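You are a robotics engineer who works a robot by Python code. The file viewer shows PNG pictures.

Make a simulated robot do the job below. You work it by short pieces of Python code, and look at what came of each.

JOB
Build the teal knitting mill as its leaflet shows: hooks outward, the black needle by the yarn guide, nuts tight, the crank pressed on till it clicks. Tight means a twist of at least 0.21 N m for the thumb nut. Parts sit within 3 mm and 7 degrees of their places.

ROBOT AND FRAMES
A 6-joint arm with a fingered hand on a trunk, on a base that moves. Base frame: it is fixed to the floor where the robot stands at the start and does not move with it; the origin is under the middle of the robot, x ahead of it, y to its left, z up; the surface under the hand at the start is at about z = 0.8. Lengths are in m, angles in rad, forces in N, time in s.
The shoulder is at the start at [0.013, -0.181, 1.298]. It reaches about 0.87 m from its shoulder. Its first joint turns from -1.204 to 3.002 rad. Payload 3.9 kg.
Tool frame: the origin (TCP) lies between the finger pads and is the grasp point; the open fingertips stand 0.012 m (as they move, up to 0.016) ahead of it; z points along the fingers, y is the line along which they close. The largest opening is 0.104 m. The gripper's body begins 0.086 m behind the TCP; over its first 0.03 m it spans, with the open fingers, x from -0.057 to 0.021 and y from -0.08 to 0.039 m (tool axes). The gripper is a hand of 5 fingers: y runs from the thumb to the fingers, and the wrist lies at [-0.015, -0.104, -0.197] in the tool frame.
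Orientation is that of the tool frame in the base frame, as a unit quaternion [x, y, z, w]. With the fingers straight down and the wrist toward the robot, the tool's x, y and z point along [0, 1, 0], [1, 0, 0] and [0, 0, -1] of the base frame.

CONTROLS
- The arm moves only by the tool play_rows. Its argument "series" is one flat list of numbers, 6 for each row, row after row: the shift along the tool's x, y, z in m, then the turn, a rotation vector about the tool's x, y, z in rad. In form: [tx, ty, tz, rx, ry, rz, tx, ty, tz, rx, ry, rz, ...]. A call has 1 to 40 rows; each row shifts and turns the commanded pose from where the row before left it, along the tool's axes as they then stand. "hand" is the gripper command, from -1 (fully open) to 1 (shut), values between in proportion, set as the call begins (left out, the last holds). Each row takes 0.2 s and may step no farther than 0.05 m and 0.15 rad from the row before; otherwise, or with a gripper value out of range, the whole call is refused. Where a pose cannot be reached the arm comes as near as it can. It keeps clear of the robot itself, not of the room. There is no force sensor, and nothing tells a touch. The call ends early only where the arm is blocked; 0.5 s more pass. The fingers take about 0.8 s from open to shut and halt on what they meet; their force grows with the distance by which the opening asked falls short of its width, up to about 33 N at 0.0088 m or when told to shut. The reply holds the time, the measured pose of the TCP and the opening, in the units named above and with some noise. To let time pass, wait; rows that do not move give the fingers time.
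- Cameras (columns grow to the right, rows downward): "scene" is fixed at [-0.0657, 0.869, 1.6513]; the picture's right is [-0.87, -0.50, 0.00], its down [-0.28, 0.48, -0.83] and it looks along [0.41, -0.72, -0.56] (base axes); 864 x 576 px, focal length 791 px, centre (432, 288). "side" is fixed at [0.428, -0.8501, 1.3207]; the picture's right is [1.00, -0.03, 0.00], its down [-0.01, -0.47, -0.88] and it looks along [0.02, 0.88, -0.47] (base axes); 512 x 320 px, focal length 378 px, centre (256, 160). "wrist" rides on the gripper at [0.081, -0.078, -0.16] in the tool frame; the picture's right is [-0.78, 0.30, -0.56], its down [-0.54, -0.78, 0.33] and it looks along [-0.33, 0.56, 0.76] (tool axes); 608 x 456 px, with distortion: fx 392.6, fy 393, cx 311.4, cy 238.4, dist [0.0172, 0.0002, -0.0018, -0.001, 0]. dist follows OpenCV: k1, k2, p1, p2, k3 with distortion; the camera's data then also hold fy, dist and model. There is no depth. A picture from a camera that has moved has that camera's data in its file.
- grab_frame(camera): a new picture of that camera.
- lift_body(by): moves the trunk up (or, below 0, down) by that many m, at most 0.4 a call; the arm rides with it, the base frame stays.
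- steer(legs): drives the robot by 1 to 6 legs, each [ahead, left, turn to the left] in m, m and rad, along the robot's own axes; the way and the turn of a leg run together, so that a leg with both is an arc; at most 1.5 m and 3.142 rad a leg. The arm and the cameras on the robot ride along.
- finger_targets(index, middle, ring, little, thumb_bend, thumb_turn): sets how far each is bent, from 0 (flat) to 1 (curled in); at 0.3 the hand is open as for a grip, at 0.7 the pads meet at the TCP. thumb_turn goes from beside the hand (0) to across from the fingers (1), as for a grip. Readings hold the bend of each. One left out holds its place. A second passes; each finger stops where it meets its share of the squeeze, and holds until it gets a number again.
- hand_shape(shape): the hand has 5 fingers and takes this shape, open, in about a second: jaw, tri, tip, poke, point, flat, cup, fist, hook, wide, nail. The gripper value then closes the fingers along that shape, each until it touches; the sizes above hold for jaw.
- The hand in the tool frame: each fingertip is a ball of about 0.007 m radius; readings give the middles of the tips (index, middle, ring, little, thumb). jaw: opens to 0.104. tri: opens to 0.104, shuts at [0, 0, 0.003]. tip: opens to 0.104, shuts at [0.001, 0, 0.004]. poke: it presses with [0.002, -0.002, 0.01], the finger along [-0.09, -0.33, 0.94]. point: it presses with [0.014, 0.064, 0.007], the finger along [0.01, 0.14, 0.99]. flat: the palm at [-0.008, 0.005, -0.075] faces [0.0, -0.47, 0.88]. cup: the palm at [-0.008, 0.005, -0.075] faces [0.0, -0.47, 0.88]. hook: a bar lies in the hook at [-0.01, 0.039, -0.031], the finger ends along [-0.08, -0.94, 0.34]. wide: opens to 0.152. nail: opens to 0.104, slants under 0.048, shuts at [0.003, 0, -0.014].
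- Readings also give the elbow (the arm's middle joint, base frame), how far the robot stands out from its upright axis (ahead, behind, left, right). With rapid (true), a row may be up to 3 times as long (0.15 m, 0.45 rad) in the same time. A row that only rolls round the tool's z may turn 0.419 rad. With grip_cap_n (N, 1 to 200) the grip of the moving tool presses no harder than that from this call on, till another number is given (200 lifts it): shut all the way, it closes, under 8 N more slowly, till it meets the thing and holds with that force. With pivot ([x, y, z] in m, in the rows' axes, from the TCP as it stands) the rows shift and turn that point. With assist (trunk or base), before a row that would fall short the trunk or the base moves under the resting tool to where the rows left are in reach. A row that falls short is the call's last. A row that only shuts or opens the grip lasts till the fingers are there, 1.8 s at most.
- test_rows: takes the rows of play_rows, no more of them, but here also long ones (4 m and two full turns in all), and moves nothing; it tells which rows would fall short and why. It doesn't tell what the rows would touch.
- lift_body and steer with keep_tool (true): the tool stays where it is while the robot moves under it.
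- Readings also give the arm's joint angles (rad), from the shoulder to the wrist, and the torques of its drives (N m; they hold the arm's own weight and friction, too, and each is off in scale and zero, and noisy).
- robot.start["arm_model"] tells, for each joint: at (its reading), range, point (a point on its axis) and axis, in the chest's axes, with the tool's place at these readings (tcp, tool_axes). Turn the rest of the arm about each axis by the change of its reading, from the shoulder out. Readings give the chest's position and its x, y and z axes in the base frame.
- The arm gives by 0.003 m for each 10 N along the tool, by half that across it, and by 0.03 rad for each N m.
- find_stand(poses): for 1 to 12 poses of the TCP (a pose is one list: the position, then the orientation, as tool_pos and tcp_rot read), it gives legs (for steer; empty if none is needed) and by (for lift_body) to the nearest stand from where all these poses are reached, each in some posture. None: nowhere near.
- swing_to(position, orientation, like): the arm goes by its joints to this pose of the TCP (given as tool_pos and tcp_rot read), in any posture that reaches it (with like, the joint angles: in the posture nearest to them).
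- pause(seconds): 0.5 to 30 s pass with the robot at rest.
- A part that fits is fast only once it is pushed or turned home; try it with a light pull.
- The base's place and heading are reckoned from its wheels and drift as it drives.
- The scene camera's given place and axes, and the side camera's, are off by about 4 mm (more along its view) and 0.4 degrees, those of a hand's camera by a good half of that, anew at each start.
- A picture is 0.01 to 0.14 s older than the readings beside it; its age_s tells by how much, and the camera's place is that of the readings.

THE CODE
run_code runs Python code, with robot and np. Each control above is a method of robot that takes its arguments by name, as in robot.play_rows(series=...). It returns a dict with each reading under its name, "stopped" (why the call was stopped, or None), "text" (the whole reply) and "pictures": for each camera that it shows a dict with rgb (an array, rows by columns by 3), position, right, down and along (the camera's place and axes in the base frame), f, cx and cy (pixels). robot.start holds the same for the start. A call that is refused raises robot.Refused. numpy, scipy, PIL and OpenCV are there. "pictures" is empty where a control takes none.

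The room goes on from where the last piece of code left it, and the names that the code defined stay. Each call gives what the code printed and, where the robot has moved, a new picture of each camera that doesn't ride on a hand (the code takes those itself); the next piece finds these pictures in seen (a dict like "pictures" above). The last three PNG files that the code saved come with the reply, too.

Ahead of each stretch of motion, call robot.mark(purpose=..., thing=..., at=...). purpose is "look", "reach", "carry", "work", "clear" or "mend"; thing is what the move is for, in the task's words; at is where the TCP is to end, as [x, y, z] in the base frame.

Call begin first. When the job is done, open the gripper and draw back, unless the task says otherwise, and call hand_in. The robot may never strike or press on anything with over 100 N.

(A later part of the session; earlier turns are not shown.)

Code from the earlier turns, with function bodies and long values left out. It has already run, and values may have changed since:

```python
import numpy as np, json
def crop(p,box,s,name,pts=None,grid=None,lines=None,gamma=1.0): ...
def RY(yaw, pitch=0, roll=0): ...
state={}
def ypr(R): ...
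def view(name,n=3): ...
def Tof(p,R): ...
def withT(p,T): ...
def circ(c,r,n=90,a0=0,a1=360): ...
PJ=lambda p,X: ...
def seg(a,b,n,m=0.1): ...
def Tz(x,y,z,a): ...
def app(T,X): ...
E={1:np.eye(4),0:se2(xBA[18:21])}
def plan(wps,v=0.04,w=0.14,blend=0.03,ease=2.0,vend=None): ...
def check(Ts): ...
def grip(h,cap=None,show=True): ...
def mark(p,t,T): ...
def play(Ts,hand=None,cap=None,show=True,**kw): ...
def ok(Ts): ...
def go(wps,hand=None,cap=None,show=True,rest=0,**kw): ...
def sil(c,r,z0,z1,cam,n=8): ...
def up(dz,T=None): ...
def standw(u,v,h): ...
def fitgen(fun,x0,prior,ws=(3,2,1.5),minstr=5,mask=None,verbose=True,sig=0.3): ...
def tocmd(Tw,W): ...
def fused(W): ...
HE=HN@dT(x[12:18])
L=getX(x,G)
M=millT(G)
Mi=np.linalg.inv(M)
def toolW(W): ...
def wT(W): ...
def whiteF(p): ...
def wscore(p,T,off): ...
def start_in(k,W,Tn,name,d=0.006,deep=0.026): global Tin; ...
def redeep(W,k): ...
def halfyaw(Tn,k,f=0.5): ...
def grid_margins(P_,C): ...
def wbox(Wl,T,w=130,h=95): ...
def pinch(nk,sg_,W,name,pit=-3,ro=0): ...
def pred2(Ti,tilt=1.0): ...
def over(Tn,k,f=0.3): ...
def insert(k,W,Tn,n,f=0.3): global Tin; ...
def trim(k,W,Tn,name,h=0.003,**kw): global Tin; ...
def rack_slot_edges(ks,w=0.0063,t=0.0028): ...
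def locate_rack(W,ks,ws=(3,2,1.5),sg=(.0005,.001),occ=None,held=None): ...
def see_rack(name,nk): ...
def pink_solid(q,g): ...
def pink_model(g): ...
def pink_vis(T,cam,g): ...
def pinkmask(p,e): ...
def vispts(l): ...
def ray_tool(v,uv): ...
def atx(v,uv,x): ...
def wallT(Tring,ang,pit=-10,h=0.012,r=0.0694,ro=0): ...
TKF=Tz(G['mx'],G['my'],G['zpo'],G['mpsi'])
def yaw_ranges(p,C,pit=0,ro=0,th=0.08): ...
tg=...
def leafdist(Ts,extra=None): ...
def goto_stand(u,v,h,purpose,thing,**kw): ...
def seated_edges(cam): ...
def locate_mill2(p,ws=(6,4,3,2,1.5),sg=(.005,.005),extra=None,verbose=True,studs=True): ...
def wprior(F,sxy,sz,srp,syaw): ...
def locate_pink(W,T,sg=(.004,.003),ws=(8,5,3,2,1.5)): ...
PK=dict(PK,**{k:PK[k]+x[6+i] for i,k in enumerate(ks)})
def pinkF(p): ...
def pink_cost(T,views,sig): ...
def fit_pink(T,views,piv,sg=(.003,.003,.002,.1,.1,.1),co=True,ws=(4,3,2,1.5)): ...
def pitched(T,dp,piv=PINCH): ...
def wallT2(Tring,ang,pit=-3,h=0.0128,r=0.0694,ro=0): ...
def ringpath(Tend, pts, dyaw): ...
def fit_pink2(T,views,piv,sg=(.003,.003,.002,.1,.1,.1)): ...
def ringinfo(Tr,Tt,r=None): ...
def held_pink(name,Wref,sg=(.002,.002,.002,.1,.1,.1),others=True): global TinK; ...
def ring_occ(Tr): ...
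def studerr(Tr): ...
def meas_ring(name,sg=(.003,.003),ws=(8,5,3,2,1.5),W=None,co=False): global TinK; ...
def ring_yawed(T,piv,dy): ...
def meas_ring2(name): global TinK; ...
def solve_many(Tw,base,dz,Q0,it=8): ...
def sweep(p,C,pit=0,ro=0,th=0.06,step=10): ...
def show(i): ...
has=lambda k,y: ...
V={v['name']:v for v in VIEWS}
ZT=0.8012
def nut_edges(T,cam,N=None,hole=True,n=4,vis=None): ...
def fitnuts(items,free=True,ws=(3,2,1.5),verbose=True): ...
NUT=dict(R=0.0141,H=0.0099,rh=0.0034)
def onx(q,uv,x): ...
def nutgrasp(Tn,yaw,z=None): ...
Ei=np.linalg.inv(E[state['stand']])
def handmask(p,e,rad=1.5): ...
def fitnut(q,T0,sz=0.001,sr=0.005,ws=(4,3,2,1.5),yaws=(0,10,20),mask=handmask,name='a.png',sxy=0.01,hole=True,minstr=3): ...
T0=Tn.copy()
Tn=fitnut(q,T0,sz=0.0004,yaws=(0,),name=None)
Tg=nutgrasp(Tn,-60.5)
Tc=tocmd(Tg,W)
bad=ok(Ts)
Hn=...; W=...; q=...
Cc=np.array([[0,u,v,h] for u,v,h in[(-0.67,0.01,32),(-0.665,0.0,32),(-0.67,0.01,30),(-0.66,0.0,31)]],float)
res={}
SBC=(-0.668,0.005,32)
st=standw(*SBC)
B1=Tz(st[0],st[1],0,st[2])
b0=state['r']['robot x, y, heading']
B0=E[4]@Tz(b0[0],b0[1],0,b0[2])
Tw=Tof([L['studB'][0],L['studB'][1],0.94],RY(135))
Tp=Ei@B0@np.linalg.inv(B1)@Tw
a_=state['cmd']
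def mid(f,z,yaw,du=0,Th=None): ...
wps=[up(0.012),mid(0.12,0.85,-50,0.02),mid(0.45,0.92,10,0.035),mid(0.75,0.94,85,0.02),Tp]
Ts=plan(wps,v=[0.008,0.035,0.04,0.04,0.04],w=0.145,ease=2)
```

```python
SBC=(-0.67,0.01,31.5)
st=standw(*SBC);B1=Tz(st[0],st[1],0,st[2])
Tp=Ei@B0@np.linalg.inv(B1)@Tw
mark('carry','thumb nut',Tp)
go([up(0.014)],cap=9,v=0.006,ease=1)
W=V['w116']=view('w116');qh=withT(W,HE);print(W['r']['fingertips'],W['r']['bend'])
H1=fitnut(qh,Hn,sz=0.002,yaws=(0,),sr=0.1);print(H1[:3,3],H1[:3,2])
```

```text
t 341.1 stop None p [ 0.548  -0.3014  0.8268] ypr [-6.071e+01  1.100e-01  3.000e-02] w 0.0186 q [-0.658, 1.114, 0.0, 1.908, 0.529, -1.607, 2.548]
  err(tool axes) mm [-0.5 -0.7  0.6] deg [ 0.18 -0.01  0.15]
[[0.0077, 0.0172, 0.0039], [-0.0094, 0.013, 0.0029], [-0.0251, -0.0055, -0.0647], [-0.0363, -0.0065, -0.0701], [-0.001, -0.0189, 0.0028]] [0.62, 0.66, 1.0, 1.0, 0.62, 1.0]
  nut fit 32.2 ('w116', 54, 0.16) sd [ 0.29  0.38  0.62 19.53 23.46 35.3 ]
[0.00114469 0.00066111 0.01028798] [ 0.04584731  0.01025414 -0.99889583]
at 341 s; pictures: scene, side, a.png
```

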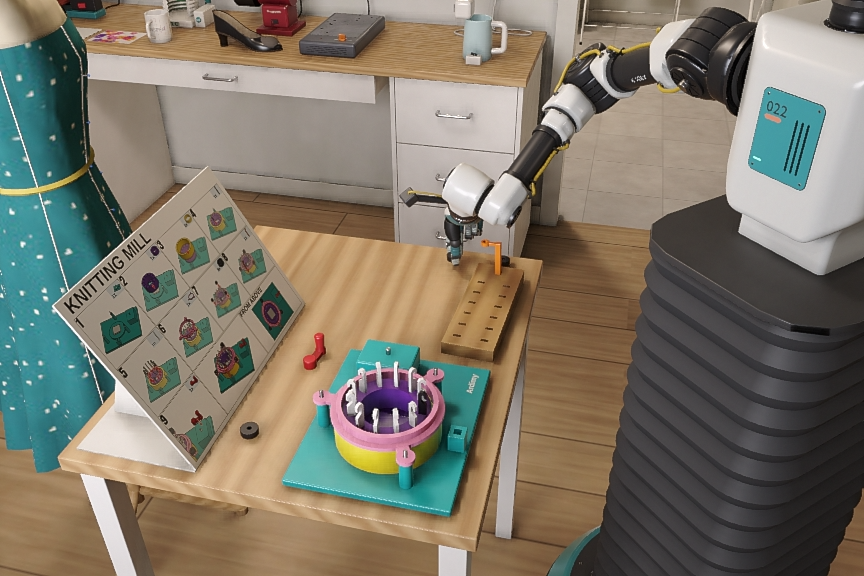

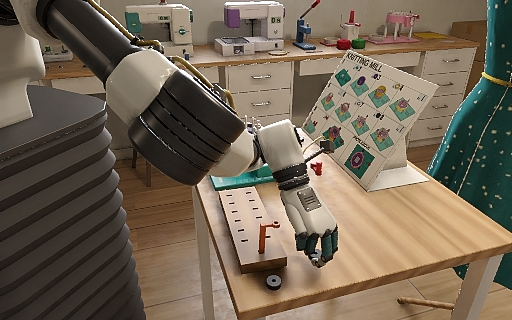

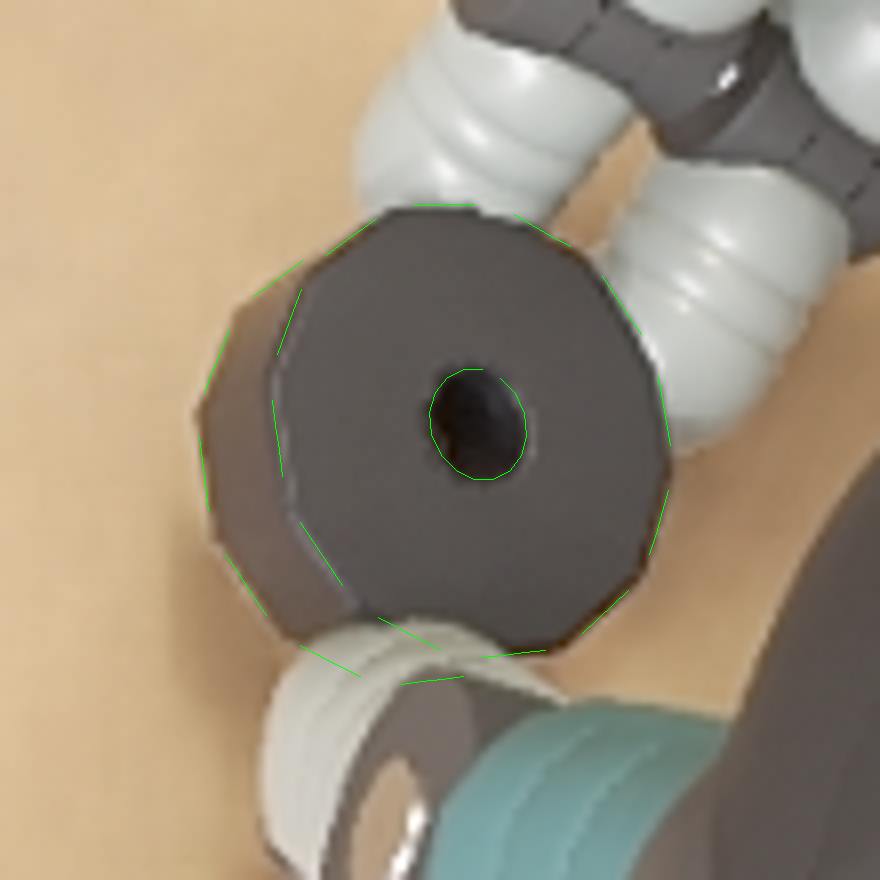

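```python
a_=state['cmd']
wps=[mid(0.12,0.855,-50,0.02),mid(0.45,0.92,10,0.035),mid(0.75,0.94,85,0.02),Tp]
Ts=plan(wps,v=0.04,w=0.145,ease=2.5);bad=ok(Ts);print(len(Ts),bad,check(Ts),leafdist(Ts))
if not bad:
    play(Ts)
    W=V['w117']=view('w117');qh=withT(W,HE);print(W['r']['fingertips'],W['r']['bend'])
    H1=fitnut(qh,H1,sz=0.002,yaws=(0,),sr=0.1);print(H1[:3,3],H1[:3,2])
    if np.linalg.norm(H1[:3,3]-Hn[:3,3])<0.004:
        goto_stand(*SBC,'carry','thumb nut')
        W=V['w118']=view('w118');print(W['r']['fingertips'])
        crop(W,(0,0,608,456),2,'b.png',grid=50)
```

```text
29 None (np.float64(0.0001), np.float64(0.14), np.float64(0.17), array([ 0.9 ,  0.25,  0.  ,  0.95,  0.84, -1.86, -1.49])) 0.188
t 348.0 stop None p [0.4718 0.1817 0.9395] ypr [1.479e+02 4.000e-02 1.600e-01] w 0.0187 q [0.881, 0.25, 0.0, 0.99, 0.84, -1.874, -1.466]
  err(tool axes) mm [-0.7  1.1  0.5] deg [0.04 0.16 0.17]
[[0.0077, 0.0172, 0.0039], [-0.0094, 0.013, 0.0029], [-0.0253, -0.0051, -0.0653], [-0.0362, -0.0062, -0.0713], [-0.001, -0.0189, 0.0028]] [0.62, 0.66, 1.0, 1.0, 0.62, 1.0]
  nut fit 23.1 ('w117', 55, 0.29) sd [ 0.33  0.4   0.73 22.94 27.81 42.82]
[0.00127275 0.00055647 0.01053111] [ 0.01211584  0.02377225 -0.99964398]
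hand ends at [-0.05   0.087  0.94 ] leaflet 0.319
t 350.6 stop None p [0.3364 0.243  0.9368] ypr [1.3513e+02 1.2000e-01 3.0000e-01] w 0.0207 q [0.883, 0.251, 0.0, 0.984, 0.841, -1.873, -1.468]
[-0.2344, 0.0018, 0.826]
0.00024982414964005333 [0.33677155 0.24208357 0.93839379] [0.33968915 0.23961806 0.94      ]
[[0.0087, 0.0155, 0.0025], [-0.0094, 0.013, 0.0029], [-0.0253, -0.0051, -0.0653], [-0.0362, -0.0062, -0.0713], [-0.0006, -0.0189, 0.0021]]
at 351 s; pictures: scene, side, a.png, b.png
```

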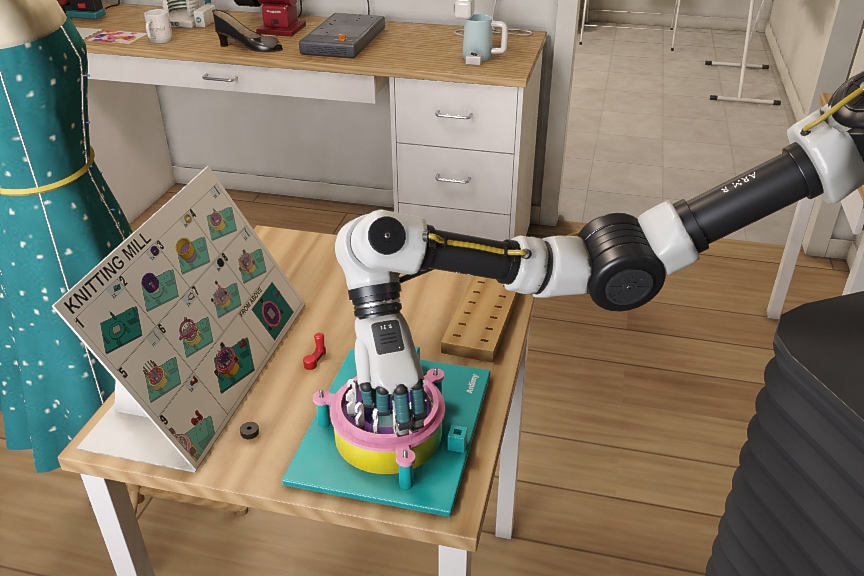

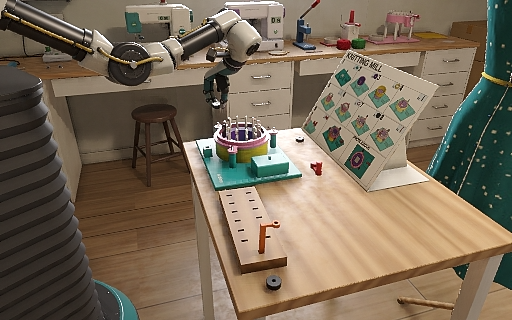

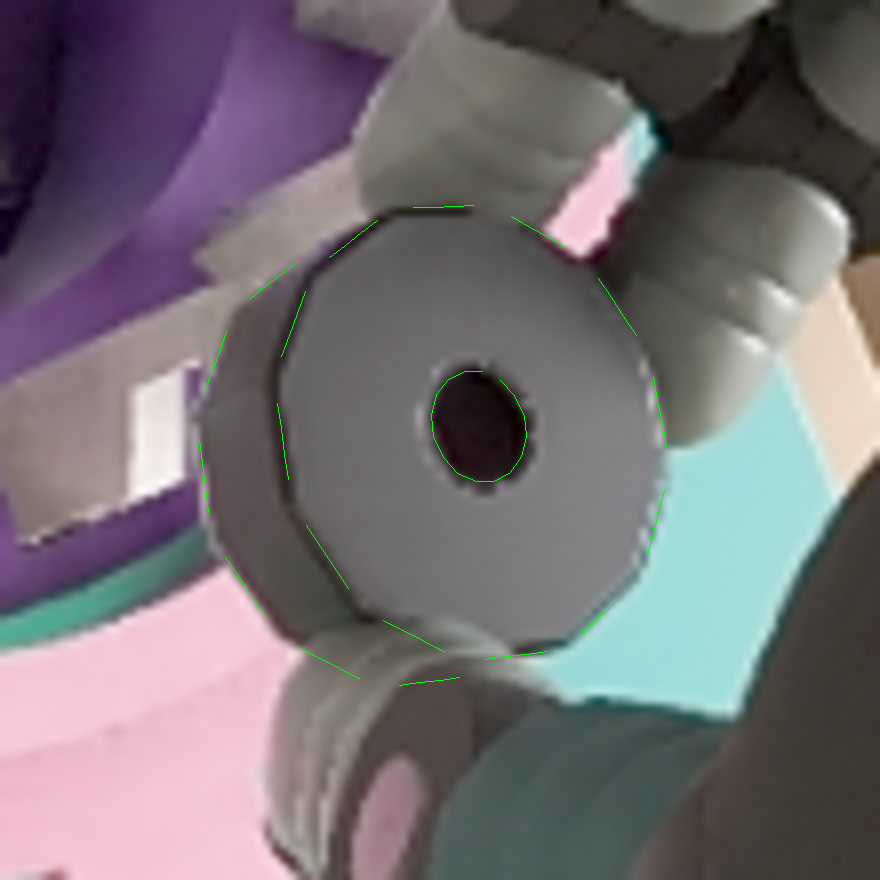

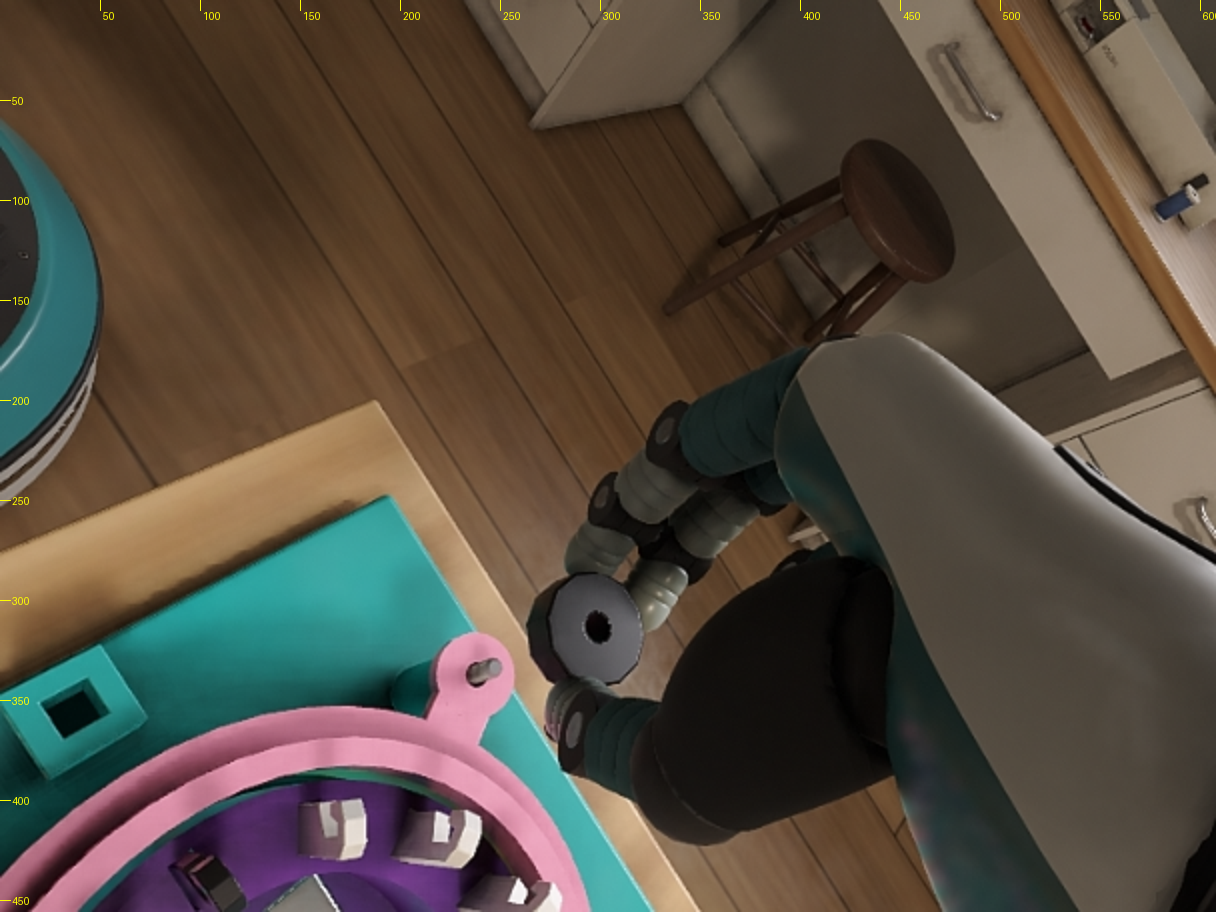

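```python
print(PK)
W=V['w118'];F=E[5]@fused(W)
q=locate_mill2(W,ws=(8,6,4,3,2,1.5),sg=(0.006,0.006),extra=ring_occ(TKF))
print((W['Tt'][:3,3]-F[:3,3])*1000,ypr(W['Tt'][:3,:3]),ypr(F[:3,:3]))
crop(W,(0,200,330,456),4,'a.png',pts=q['pts'])
```

```text
{'ri': np.float64(0.06589536387071573), 'rc': np.float64(0.07300052897565219), 'rf': np.float64(0.08198640953089316), 'hf': np.float64(0.00595088283394582), 'hc': np.float64(0.0169419432298057), 'rt': np.float64(0.012971941821377161), 'rh': np.float64(0.00367149079996669), 'ht': np.float64(0.005927450575357008), 'R': 0.1001}
  mill locate [('w118', 198, 0.28)] [-0.3 -3.7 -0.4  0.3 -0.3 -2.5]
[ 2.87264533 -2.4131192   0.3714861 ] [135.16   0.15   0.23] [135.02   0.14   0.25]
at 351 s; pictures: a.png
```

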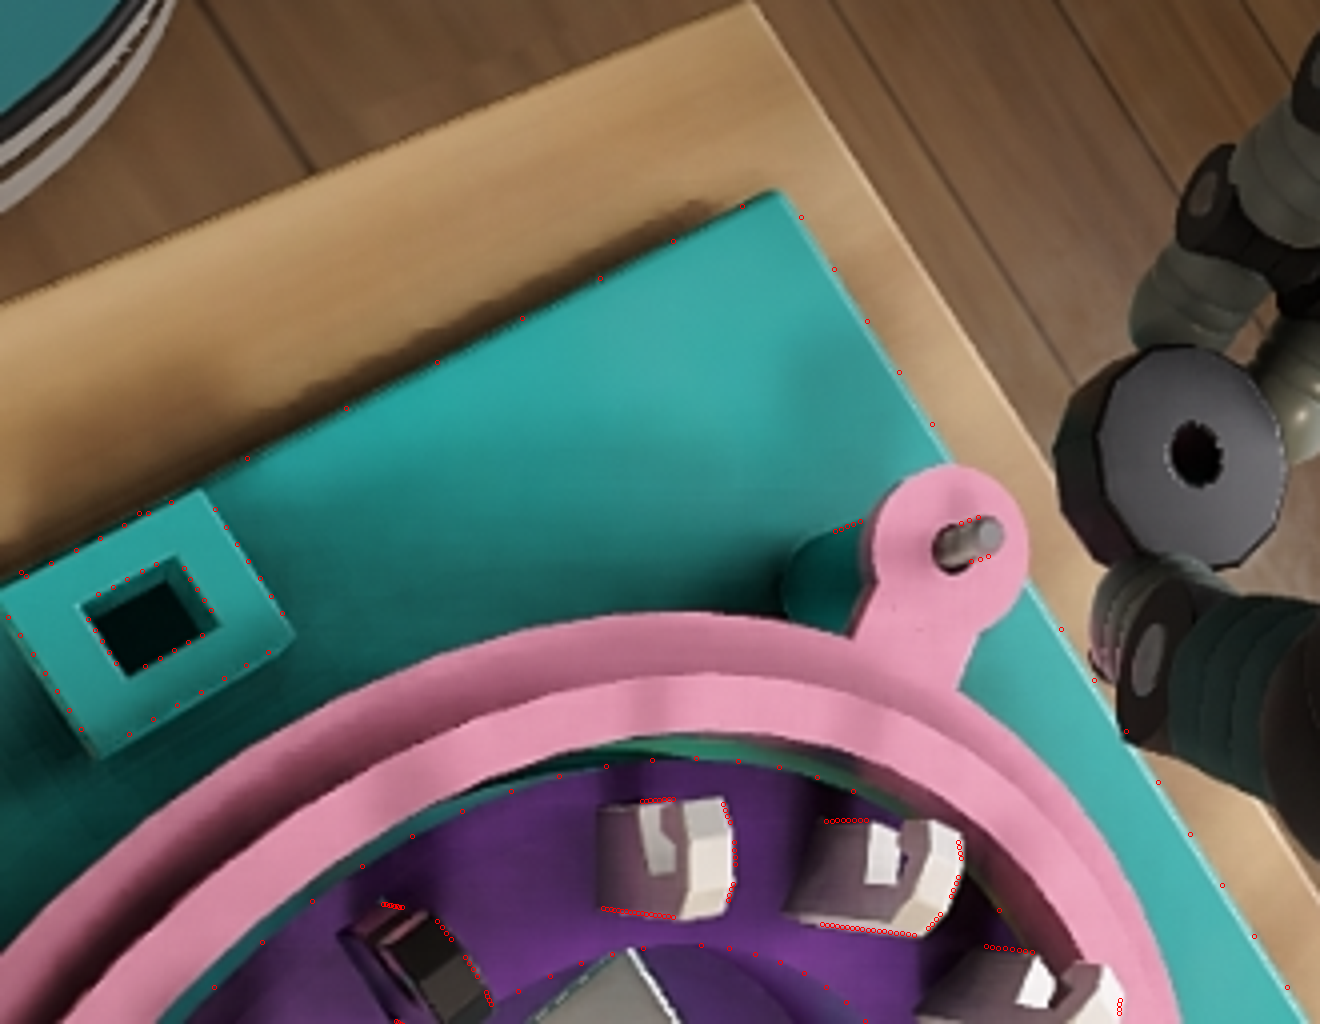

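```python
d=W['Tt'][:3,3]-F[:3,3];E[5]=Tz(d[0],d[1],0,0)@E[5];Tm118=W['Tt'].copy()
qp=locate_pink(W,TKF,sg=(.001,.002),ws=(3,2,1.5));print((W['Tt'][:3,3]-Tm118[:3,3])*1000,ypr(W['Tt'][:3,:3]))
def fitstud(q,p0,name='a.png'):
    cam=np.array(q['position'])
    def md(x):
        c=p0+x[:3];o=[circ(c,0.00294+x[3],20,0,342)]+sil(c,0.00294+x[3],0.869,c[2]-0.0005,cam,8)
        return o
    f=lambda x:[(q,[PJ(q,e) for e in md(x)],np.ones(36))]
    x=fitgen(f,np.zeros(4),lambda x:x/np.array([.002,.002,.0003,.0001]),ws=(2,1.5,1.2),verbose=False);print(state['fitstat'],x*1000)
    c=PJ(q,p0)[0];crop(q,(c[0]-35,c[1]-30,c[0]+25,c[1]+30),14,name,lines=f(x)[0][1],pts=q.get('pts'))
    return p0+x[:3]
sB=fitstud(qp,L['studB']);print(sB,app(np.linalg.inv(TKF),sB))
qh=withT(W,HE);H1=fitnut(qh,H1,sz=0.002,yaws=(0,),sr=0.1,name='b.png');print(H1[:3,3],H1[:3,2])
```

```text
pink locate [('w118', 177, 0.13)] [-0.5  0.8 -1.3 -0.1 -0.2  1.7]
[-0.16618155  0.90319901  0.9546498 ] [1.3492e+02 1.3000e-01 2.3000e-01]
[('w118', 32, 0.1)] [-0.35947502  0.67807026  0.00874581  0.01073196]
[0.33786988 0.23887856 0.87857372] [-0.05021295  0.08744301  0.01676239]
  nut fit 27.3 ('w118', 53, 0.17) sd [ 0.33  0.42  0.71 18.9  29.05 38.03]
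[0.00165869 0.00032574 0.00993508] [-0.07337145  0.00746864 -0.99727672]
at 351 s; pictures: a.png, b.png
```

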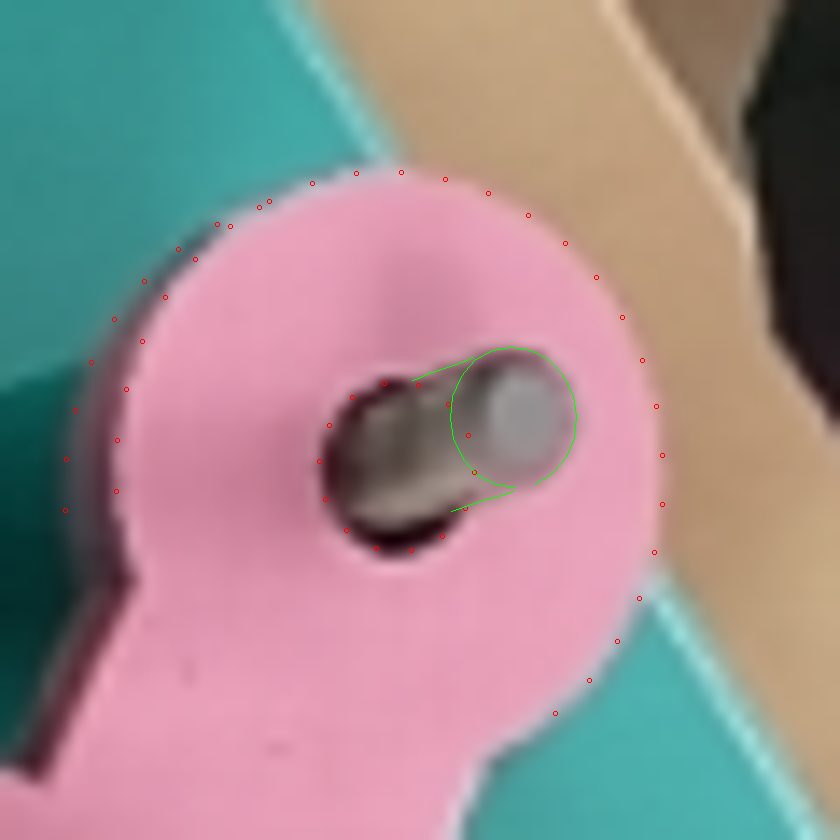

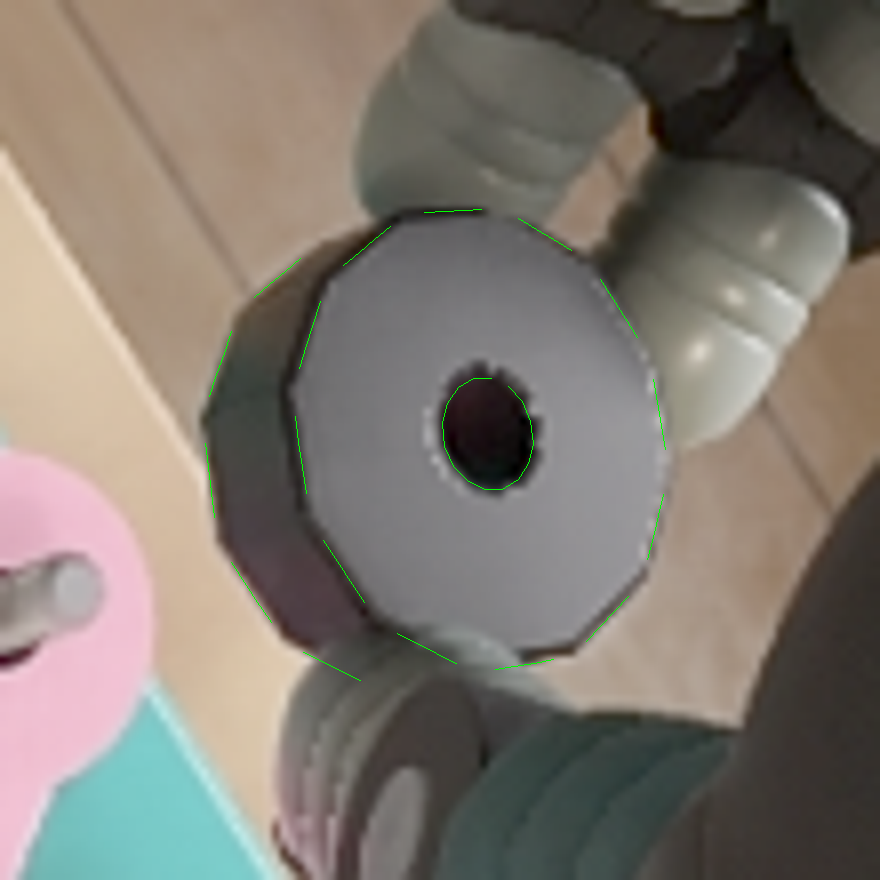

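```python
_ne=nut_edges
def nut_edges(T,cam,N=None,hole=True,n=4,vis=None):
    es,wt,fr=_ne(T,cam,N,hole,n,vis);wt[wt==0.4]=0.0
    if hole:wt[-16:]=0.45
    N=N or NUT;a=np.radians(np.arange(12)*30)
    for i in range(12):
        if fr[i]!=fr[i-1]:
            p=np.array([N['R']*np.cos(a[i]),N['R']*np.sin(a[i]),0]);es.append(seg(p,p+[0,0,N['H']],5,0.2));wt=np.r_[wt,np.ones(5)]
    return es,wt,fr
for nm in['w115','w116','w117','w118']:
    qh=withT(V[nm],HE);H_=fitnut(qh,Hn,sz=0.001,yaws=(0,),sr=0.05,name='b.png',ws=(3,2,1.5));print(nm,H_[:3,3].round(4),H_[:3,2].round(3),app(H_,[0,0,.005]).round(4))
```

```text
nut fit 27.7 ('w115', 46, 0.1) sd [ 0.28  0.39  0.57 25.51 27.5  36.98]
w115 [ 0.0014 -0.0004  0.0107] [-0.007 -0.009 -1.   ] [ 0.0014 -0.0005  0.0057]
  nut fit 24.8 ('w116', 44, 0.14) sd [ 0.3   0.39  0.59 26.93 30.65 35.03]
w116 [0.001  0.0008 0.0106] [ 0.036  0.008 -0.999] [0.0012 0.0009 0.0056]
  nut fit 21.6 ('w117', 43, 0.22) sd [ 0.31  0.4   0.65 31.48 32.56 43.71]
w117 [0.0011 0.0008 0.011 ] [ 0.005  0.006 -1.   ] [0.0011 0.0009 0.006 ]
  nut fit 23.7 ('w118', 43, 0.12) sd [ 0.35  0.44  0.69 27.5  33.52 39.71]
w118 [0.0011 0.0009 0.011 ] [-0.047 -0.003 -0.999] [0.0009 0.0009 0.006 ]
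at 351 s; pictures: b.png
```

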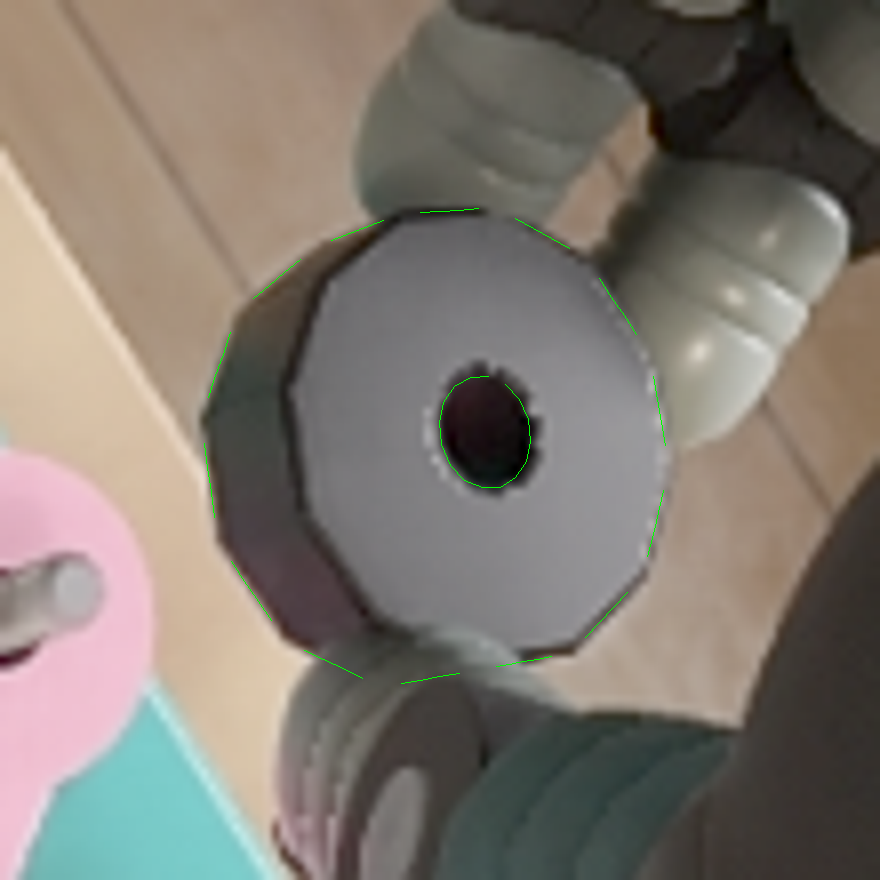

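```python
HN=H_.copy()
def nutTool(s,h,yaw,H=None,pit=0,ro=0):
    H=HN if H is None else H;R=RY(yaw,pit,ro);return Tof(np.r_[s[:2],h]-R@H[:3,3],R)
ZS=0.8790;ZSEAT=0.8678
Tg=nutTool(sB,ZS+0.0035,134);Tc=tocmd(Tg,W)
Ts=plan([up(0.015,Tc),Tc],v=[0.016,0.007],ease=1.5);bad=ok(Ts+[up(-0.012,Tc)]);print(len(Ts),bad,check(Ts))
def nutlook(name,s,H=None,yaws=(0,),sr=0.05,big=False):
    W=V[name]=view(name);qp=locate_pink(W,TKF,sg=(.0015,.003),ws=(4,3,2,1.5))
    H_=fitnut(withT(W,HE),HN if H is None else H,sz=0.001,yaws=yaws,sr=sr,name='b.png',ws=(4,3,2,1.5));Tn=W['Tt']@H_
    print('  nut in tool',H_[:3,3].round(4),H_[:3,2].round(3),'| off stud mm',((Tn[:2,3]-s[:2])*1000).round(1),'above seat',round((Tn[2,3]-ZSEAT)*1000,1),'tilt',np.degrees(Tn[:2,2]).round(1),'tool',W['Tt'][:3,3].round(4),ypr(W['Tt'][:3,:3]))
    print('  tips',np.array(W['r']['fingertips'])[[0,1,4]].tolist())
    crop(W,(130,200,430,456),4,'a.png',pts=qp['pts'] if big else None,gamma=0.75)
    return W,H_,Tn
if not bad:
    mark('carry','thumb nut',Tc);play(Ts+[Ts[-1]])
    W,H_,Tn=nutlook('w119',sB,big=True)
```

```text
6 None (np.float64(0.0), np.float64(0.15), np.float64(0.04), array([ 0.89,  0.24,  0.  ,  0.83,  0.81, -1.75, -1.57]))
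t 352.2 stop None p [0.339  0.2426 0.8937] ypr [ 1.3394e+02  4.0000e-02 -1.1000e-01] w 0.0194 q [0.878, 0.239, 0.0, 0.846, 0.808, -1.754, -1.56]
  err(tool axes) mm [-1.2 -0.3 -0.2] deg [ 0.01 -0.07  0.17]
  pink locate [('w119', 132, 0.14)] [ 0.6  0.7  0.5  0.2 -0.   0.5]
  nut fit 25.6 ('w119', 45, 0.16) sd [ 0.27  0.42  0.57 26.52 32.56 37.67]
  nut in tool [0.0018 0.0008 0.0101] [-0.022 -0.021 -1.   ] | off stud mm [ 0.3 -0.2] above seat 15.5 tilt [ 1.6 -0. ] tool [0.34   0.2394 0.8934] [ 1.3392e+02  6.0000e-02 -1.6000e-01]
  tips [[0.0091, 0.0168, 0.0031], [-0.0094, 0.013, 0.0029], [-0.0013, -0.0185, 0.003]]
at 352 s; pictures: scene, side, b.png, a.png
```

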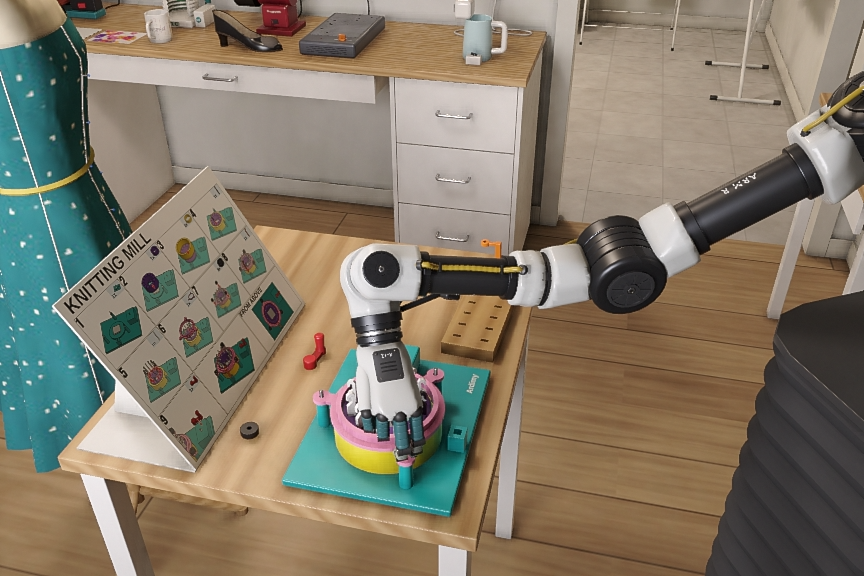

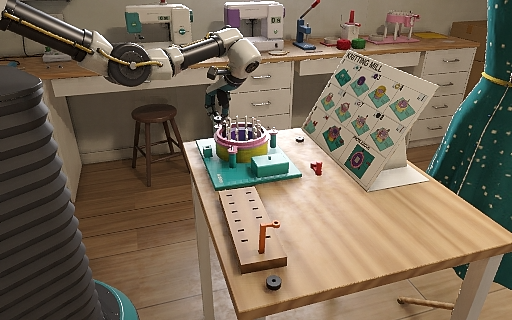

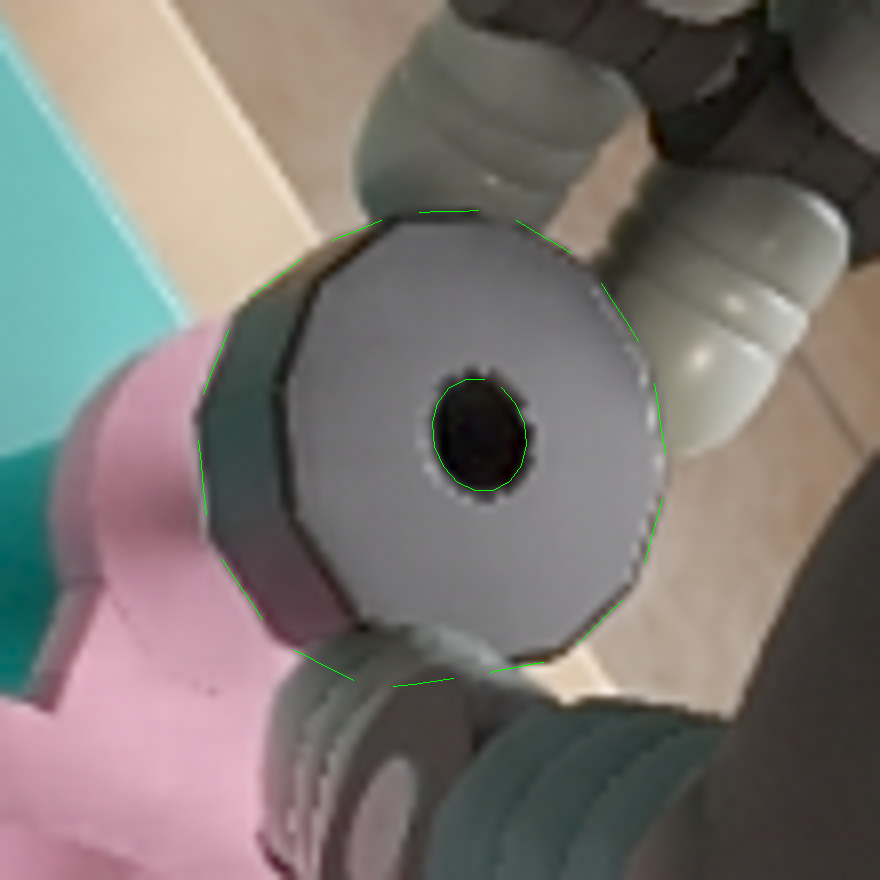

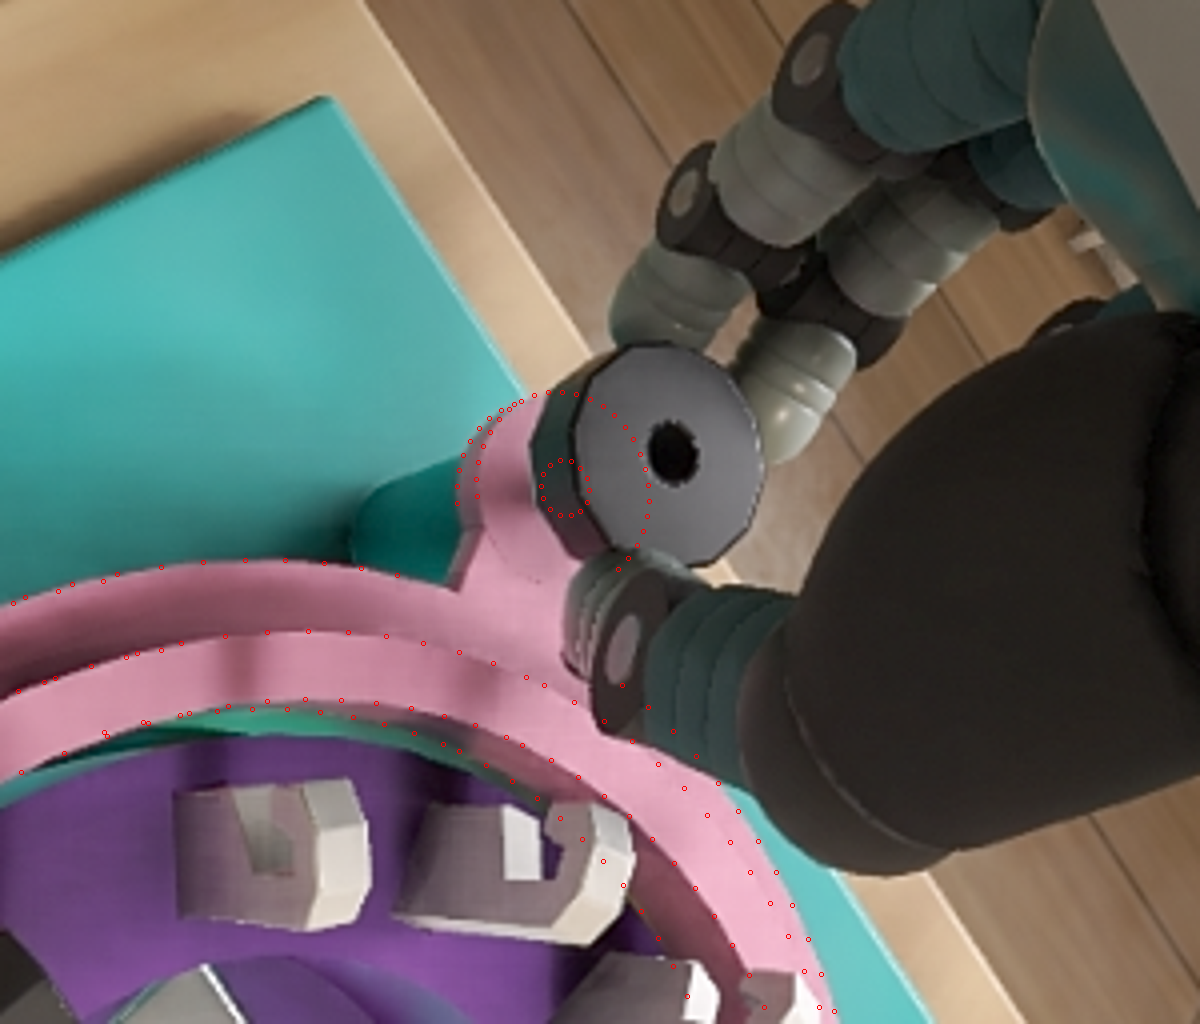

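```python
HN=H_.copy()
Tc=up(-0.0075);Tc[:2,3]+=(-0.0001,0.0001)
mark('carry','thumb nut',Tc);go([Tc],v=0.0015,ease=1,rest=1)
W,H_,Tn=nutlook('w120',sB)
print(state['r']['joint torques'])
```

```text
t 353.8 stop None p [0.3384 0.2437 0.8903] ypr [ 1.3405e+02  9.0000e-02 -2.1000e-01] w 0.02 q [0.885, 0.237, 0.0, 0.819, 0.803, -1.738, -1.578]
  err(tool axes) mm [-1.6  0.8 -4.3] deg [ 0.05 -0.18  0.07]
  pink locate [('w120', 123, 0.13)] [ 0.1  0.4  0.1 -0.1 -0.   0.5]
  nut fit 22.1 ('w120', 43, 0.19) sd [ 0.28  0.4   0.62 28.12 32.22 38.03]
  nut in tool [0.0019 0.0011 0.0088] [ 0.006 -0.027 -1.   ] | off stud mm [-0.4  0.3] above seat 13.2 tilt [ 0.5 -1.5] tool [0.3396 0.2397 0.8898] [ 1.3399e+02  1.0000e-01 -2.9000e-01]
  tips [[0.0094, 0.0167, 0.0035], [-0.0085, 0.0118, 0.003], [-0.0002, -0.0187, 0.0025]]
[16.78, 1.62, -0.23, 4.19, -0.43, 0.09, 0.01]
at 354 s; pictures: scene, side, b.png, a.png
```

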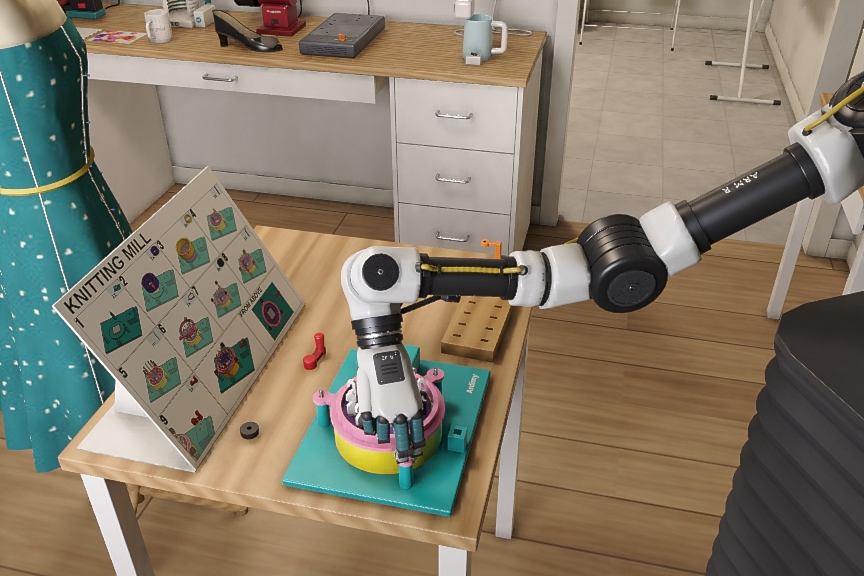

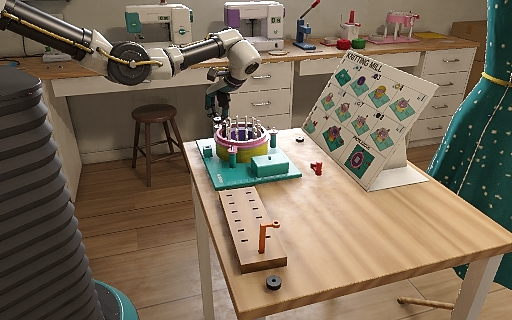

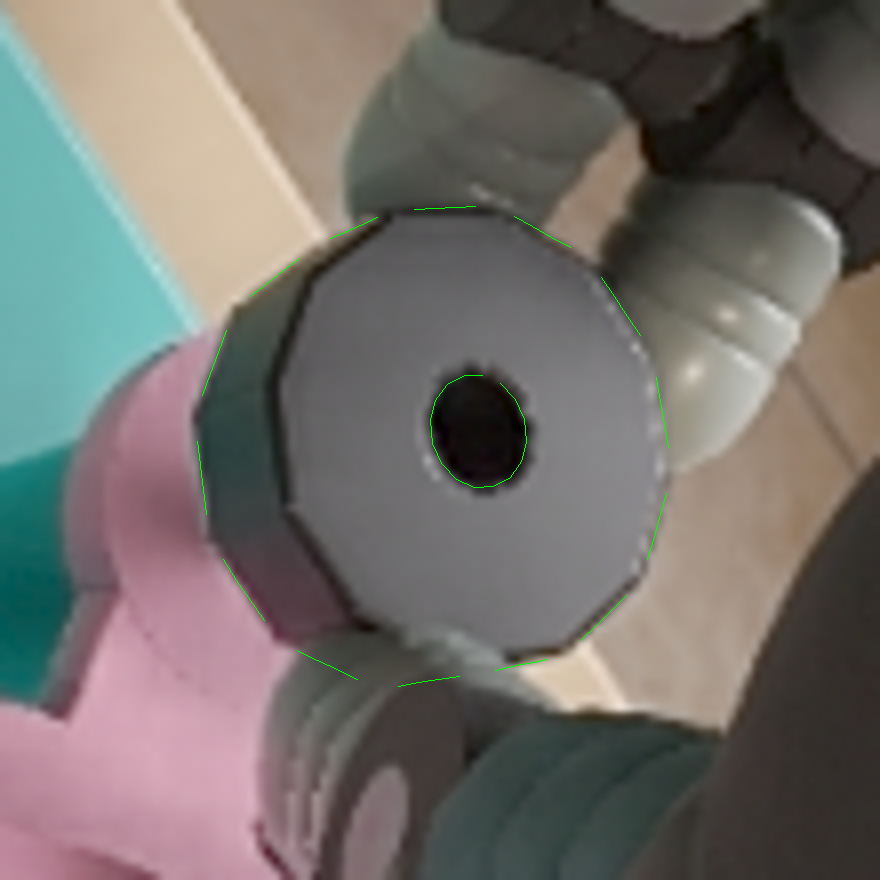

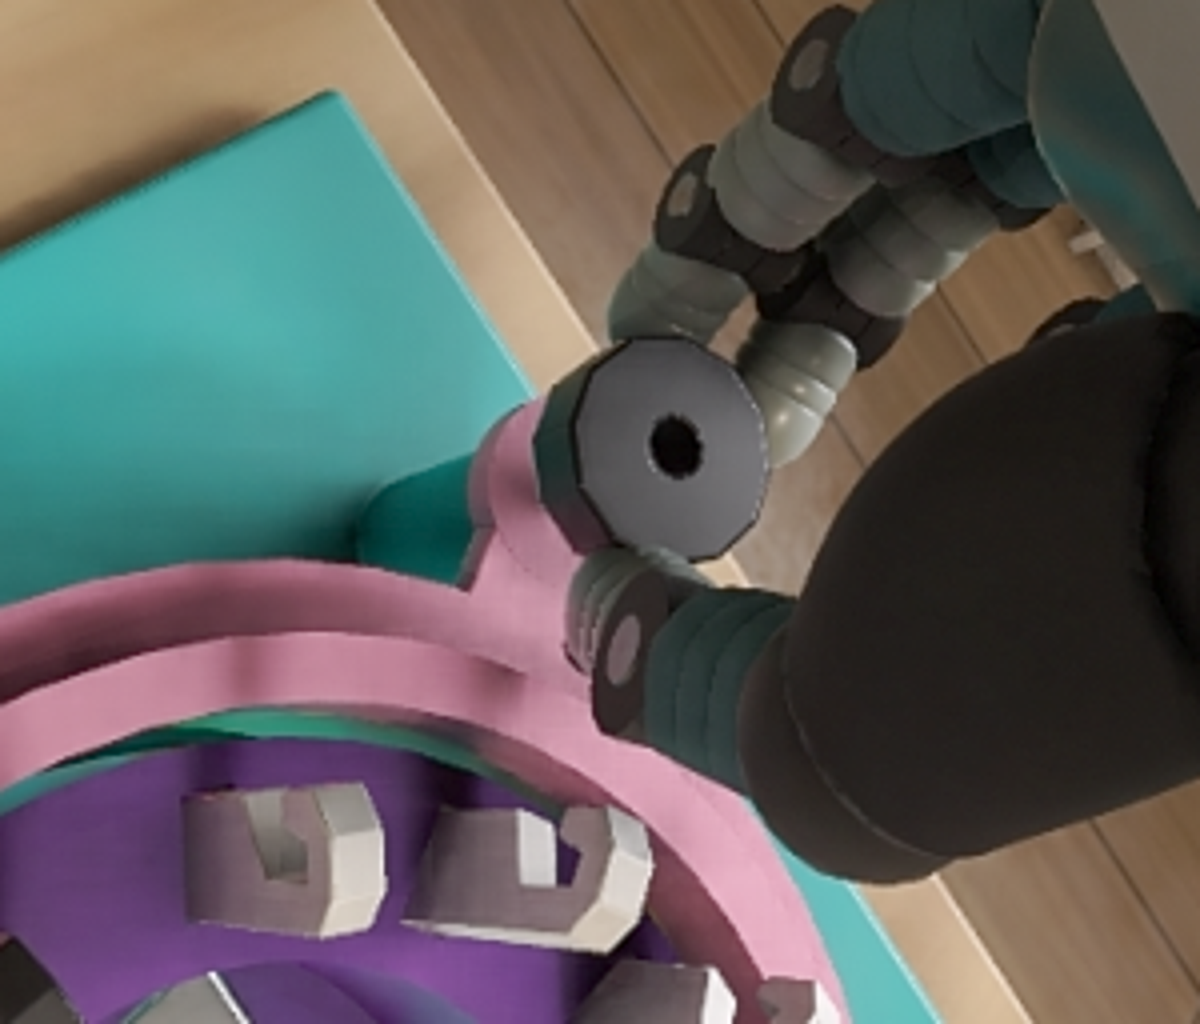

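```python
def turn_poses(T0,ax,dyaw,dz=0,dxy=(0,0),w=0.148,ease=1.5,dz0=0):
    """turn the command T0 about the vertical through tool point ax by dyaw (deg); dxy, dz0 are blended in early, dz evenly"""
    n=int(np.ceil(abs(np.radians(dyaw))/w+ease-1e-6));U=abs(np.radians(dyaw))/w;c=app(T0,np.array(ax,float));o=[]
    for k in range(1,n+1):
        f=np.clip(k*(U+ease)/n-ease*np.linspace(0,1,9),0,U).mean()/U;g=min(1,k/2.)
        R=Tz(0,0,0,np.radians(dyaw*f))[:3,:3];Tk=Tof(c-R@c,R)@T0;Tk[:3,3]+=(dxy[0]*g,dxy[1]*g,dz*f+dz0*g);o.append(Tk)
    return o
sh=state['cmd'][:3,:3]@np.array([0.0003,-0.0007,0])
Ts=turn_poses(state['cmd'],(0.0015,0.0014,0.009),-90,dz=-0.0005,dxy=sh[:2],dz0=0.002,w=0.13);bad=ok(Ts);print(len(Ts),bad,check(Ts))
if not bad:
    mark('work','thumb nut',Ts[-1]);play(Ts+[Ts[-1]])
    HN=H_.copy();W,H_,Tn=nutlook('w121',sB,yaws=(0,10,20),big=True);print(state['r']['joint torques'])
```

```text
14 None (np.float64(0.0001), np.float64(0.29), np.float64(0.14), array([ 0.4 ,  0.07,  0.  ,  1.54,  0.04, -1.29,  0.05]))
t 356.9 stop None p [0.3368 0.2385 0.8888] ypr [44.36 -0.24 -0.27] w 0.0199 q [0.396, 0.066, 0.0, 1.56, 0.031, -1.297, 0.047]
  err(tool axes) mm [-1.  -0.  -1.3] deg [-0.27 -0.24 -0.24]
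  pink locate [('w121', 50, 0.09)] [ 1.9  0.5 -0.2  0.1 -0.1 -0.3]
  nut fit 24.4 ('w121', 39, 0.11) sd [ 0.19  0.45  0.61 33.21 29.7  39.11]
  nut in tool [0.0022 0.0009 0.009 ] [ 0.022  0.002 -1.   ] | off stud mm [-1.6 -0.2] above seat 12.7 tilt [-1.1  0.9] tool [0.3371 0.2365 0.8896] [44.32 -0.28 -0.22]
  tips [[0.0094, 0.0167, 0.0035], [-0.0085, 0.0118, 0.003], [-0.0011, -0.0175, 0.0021]]
[14.88, 1.1, -0.5, 5.15, -0.9, 0.28, 0.07]
at 357 s; pictures: scene, side, b.png, a.png
```

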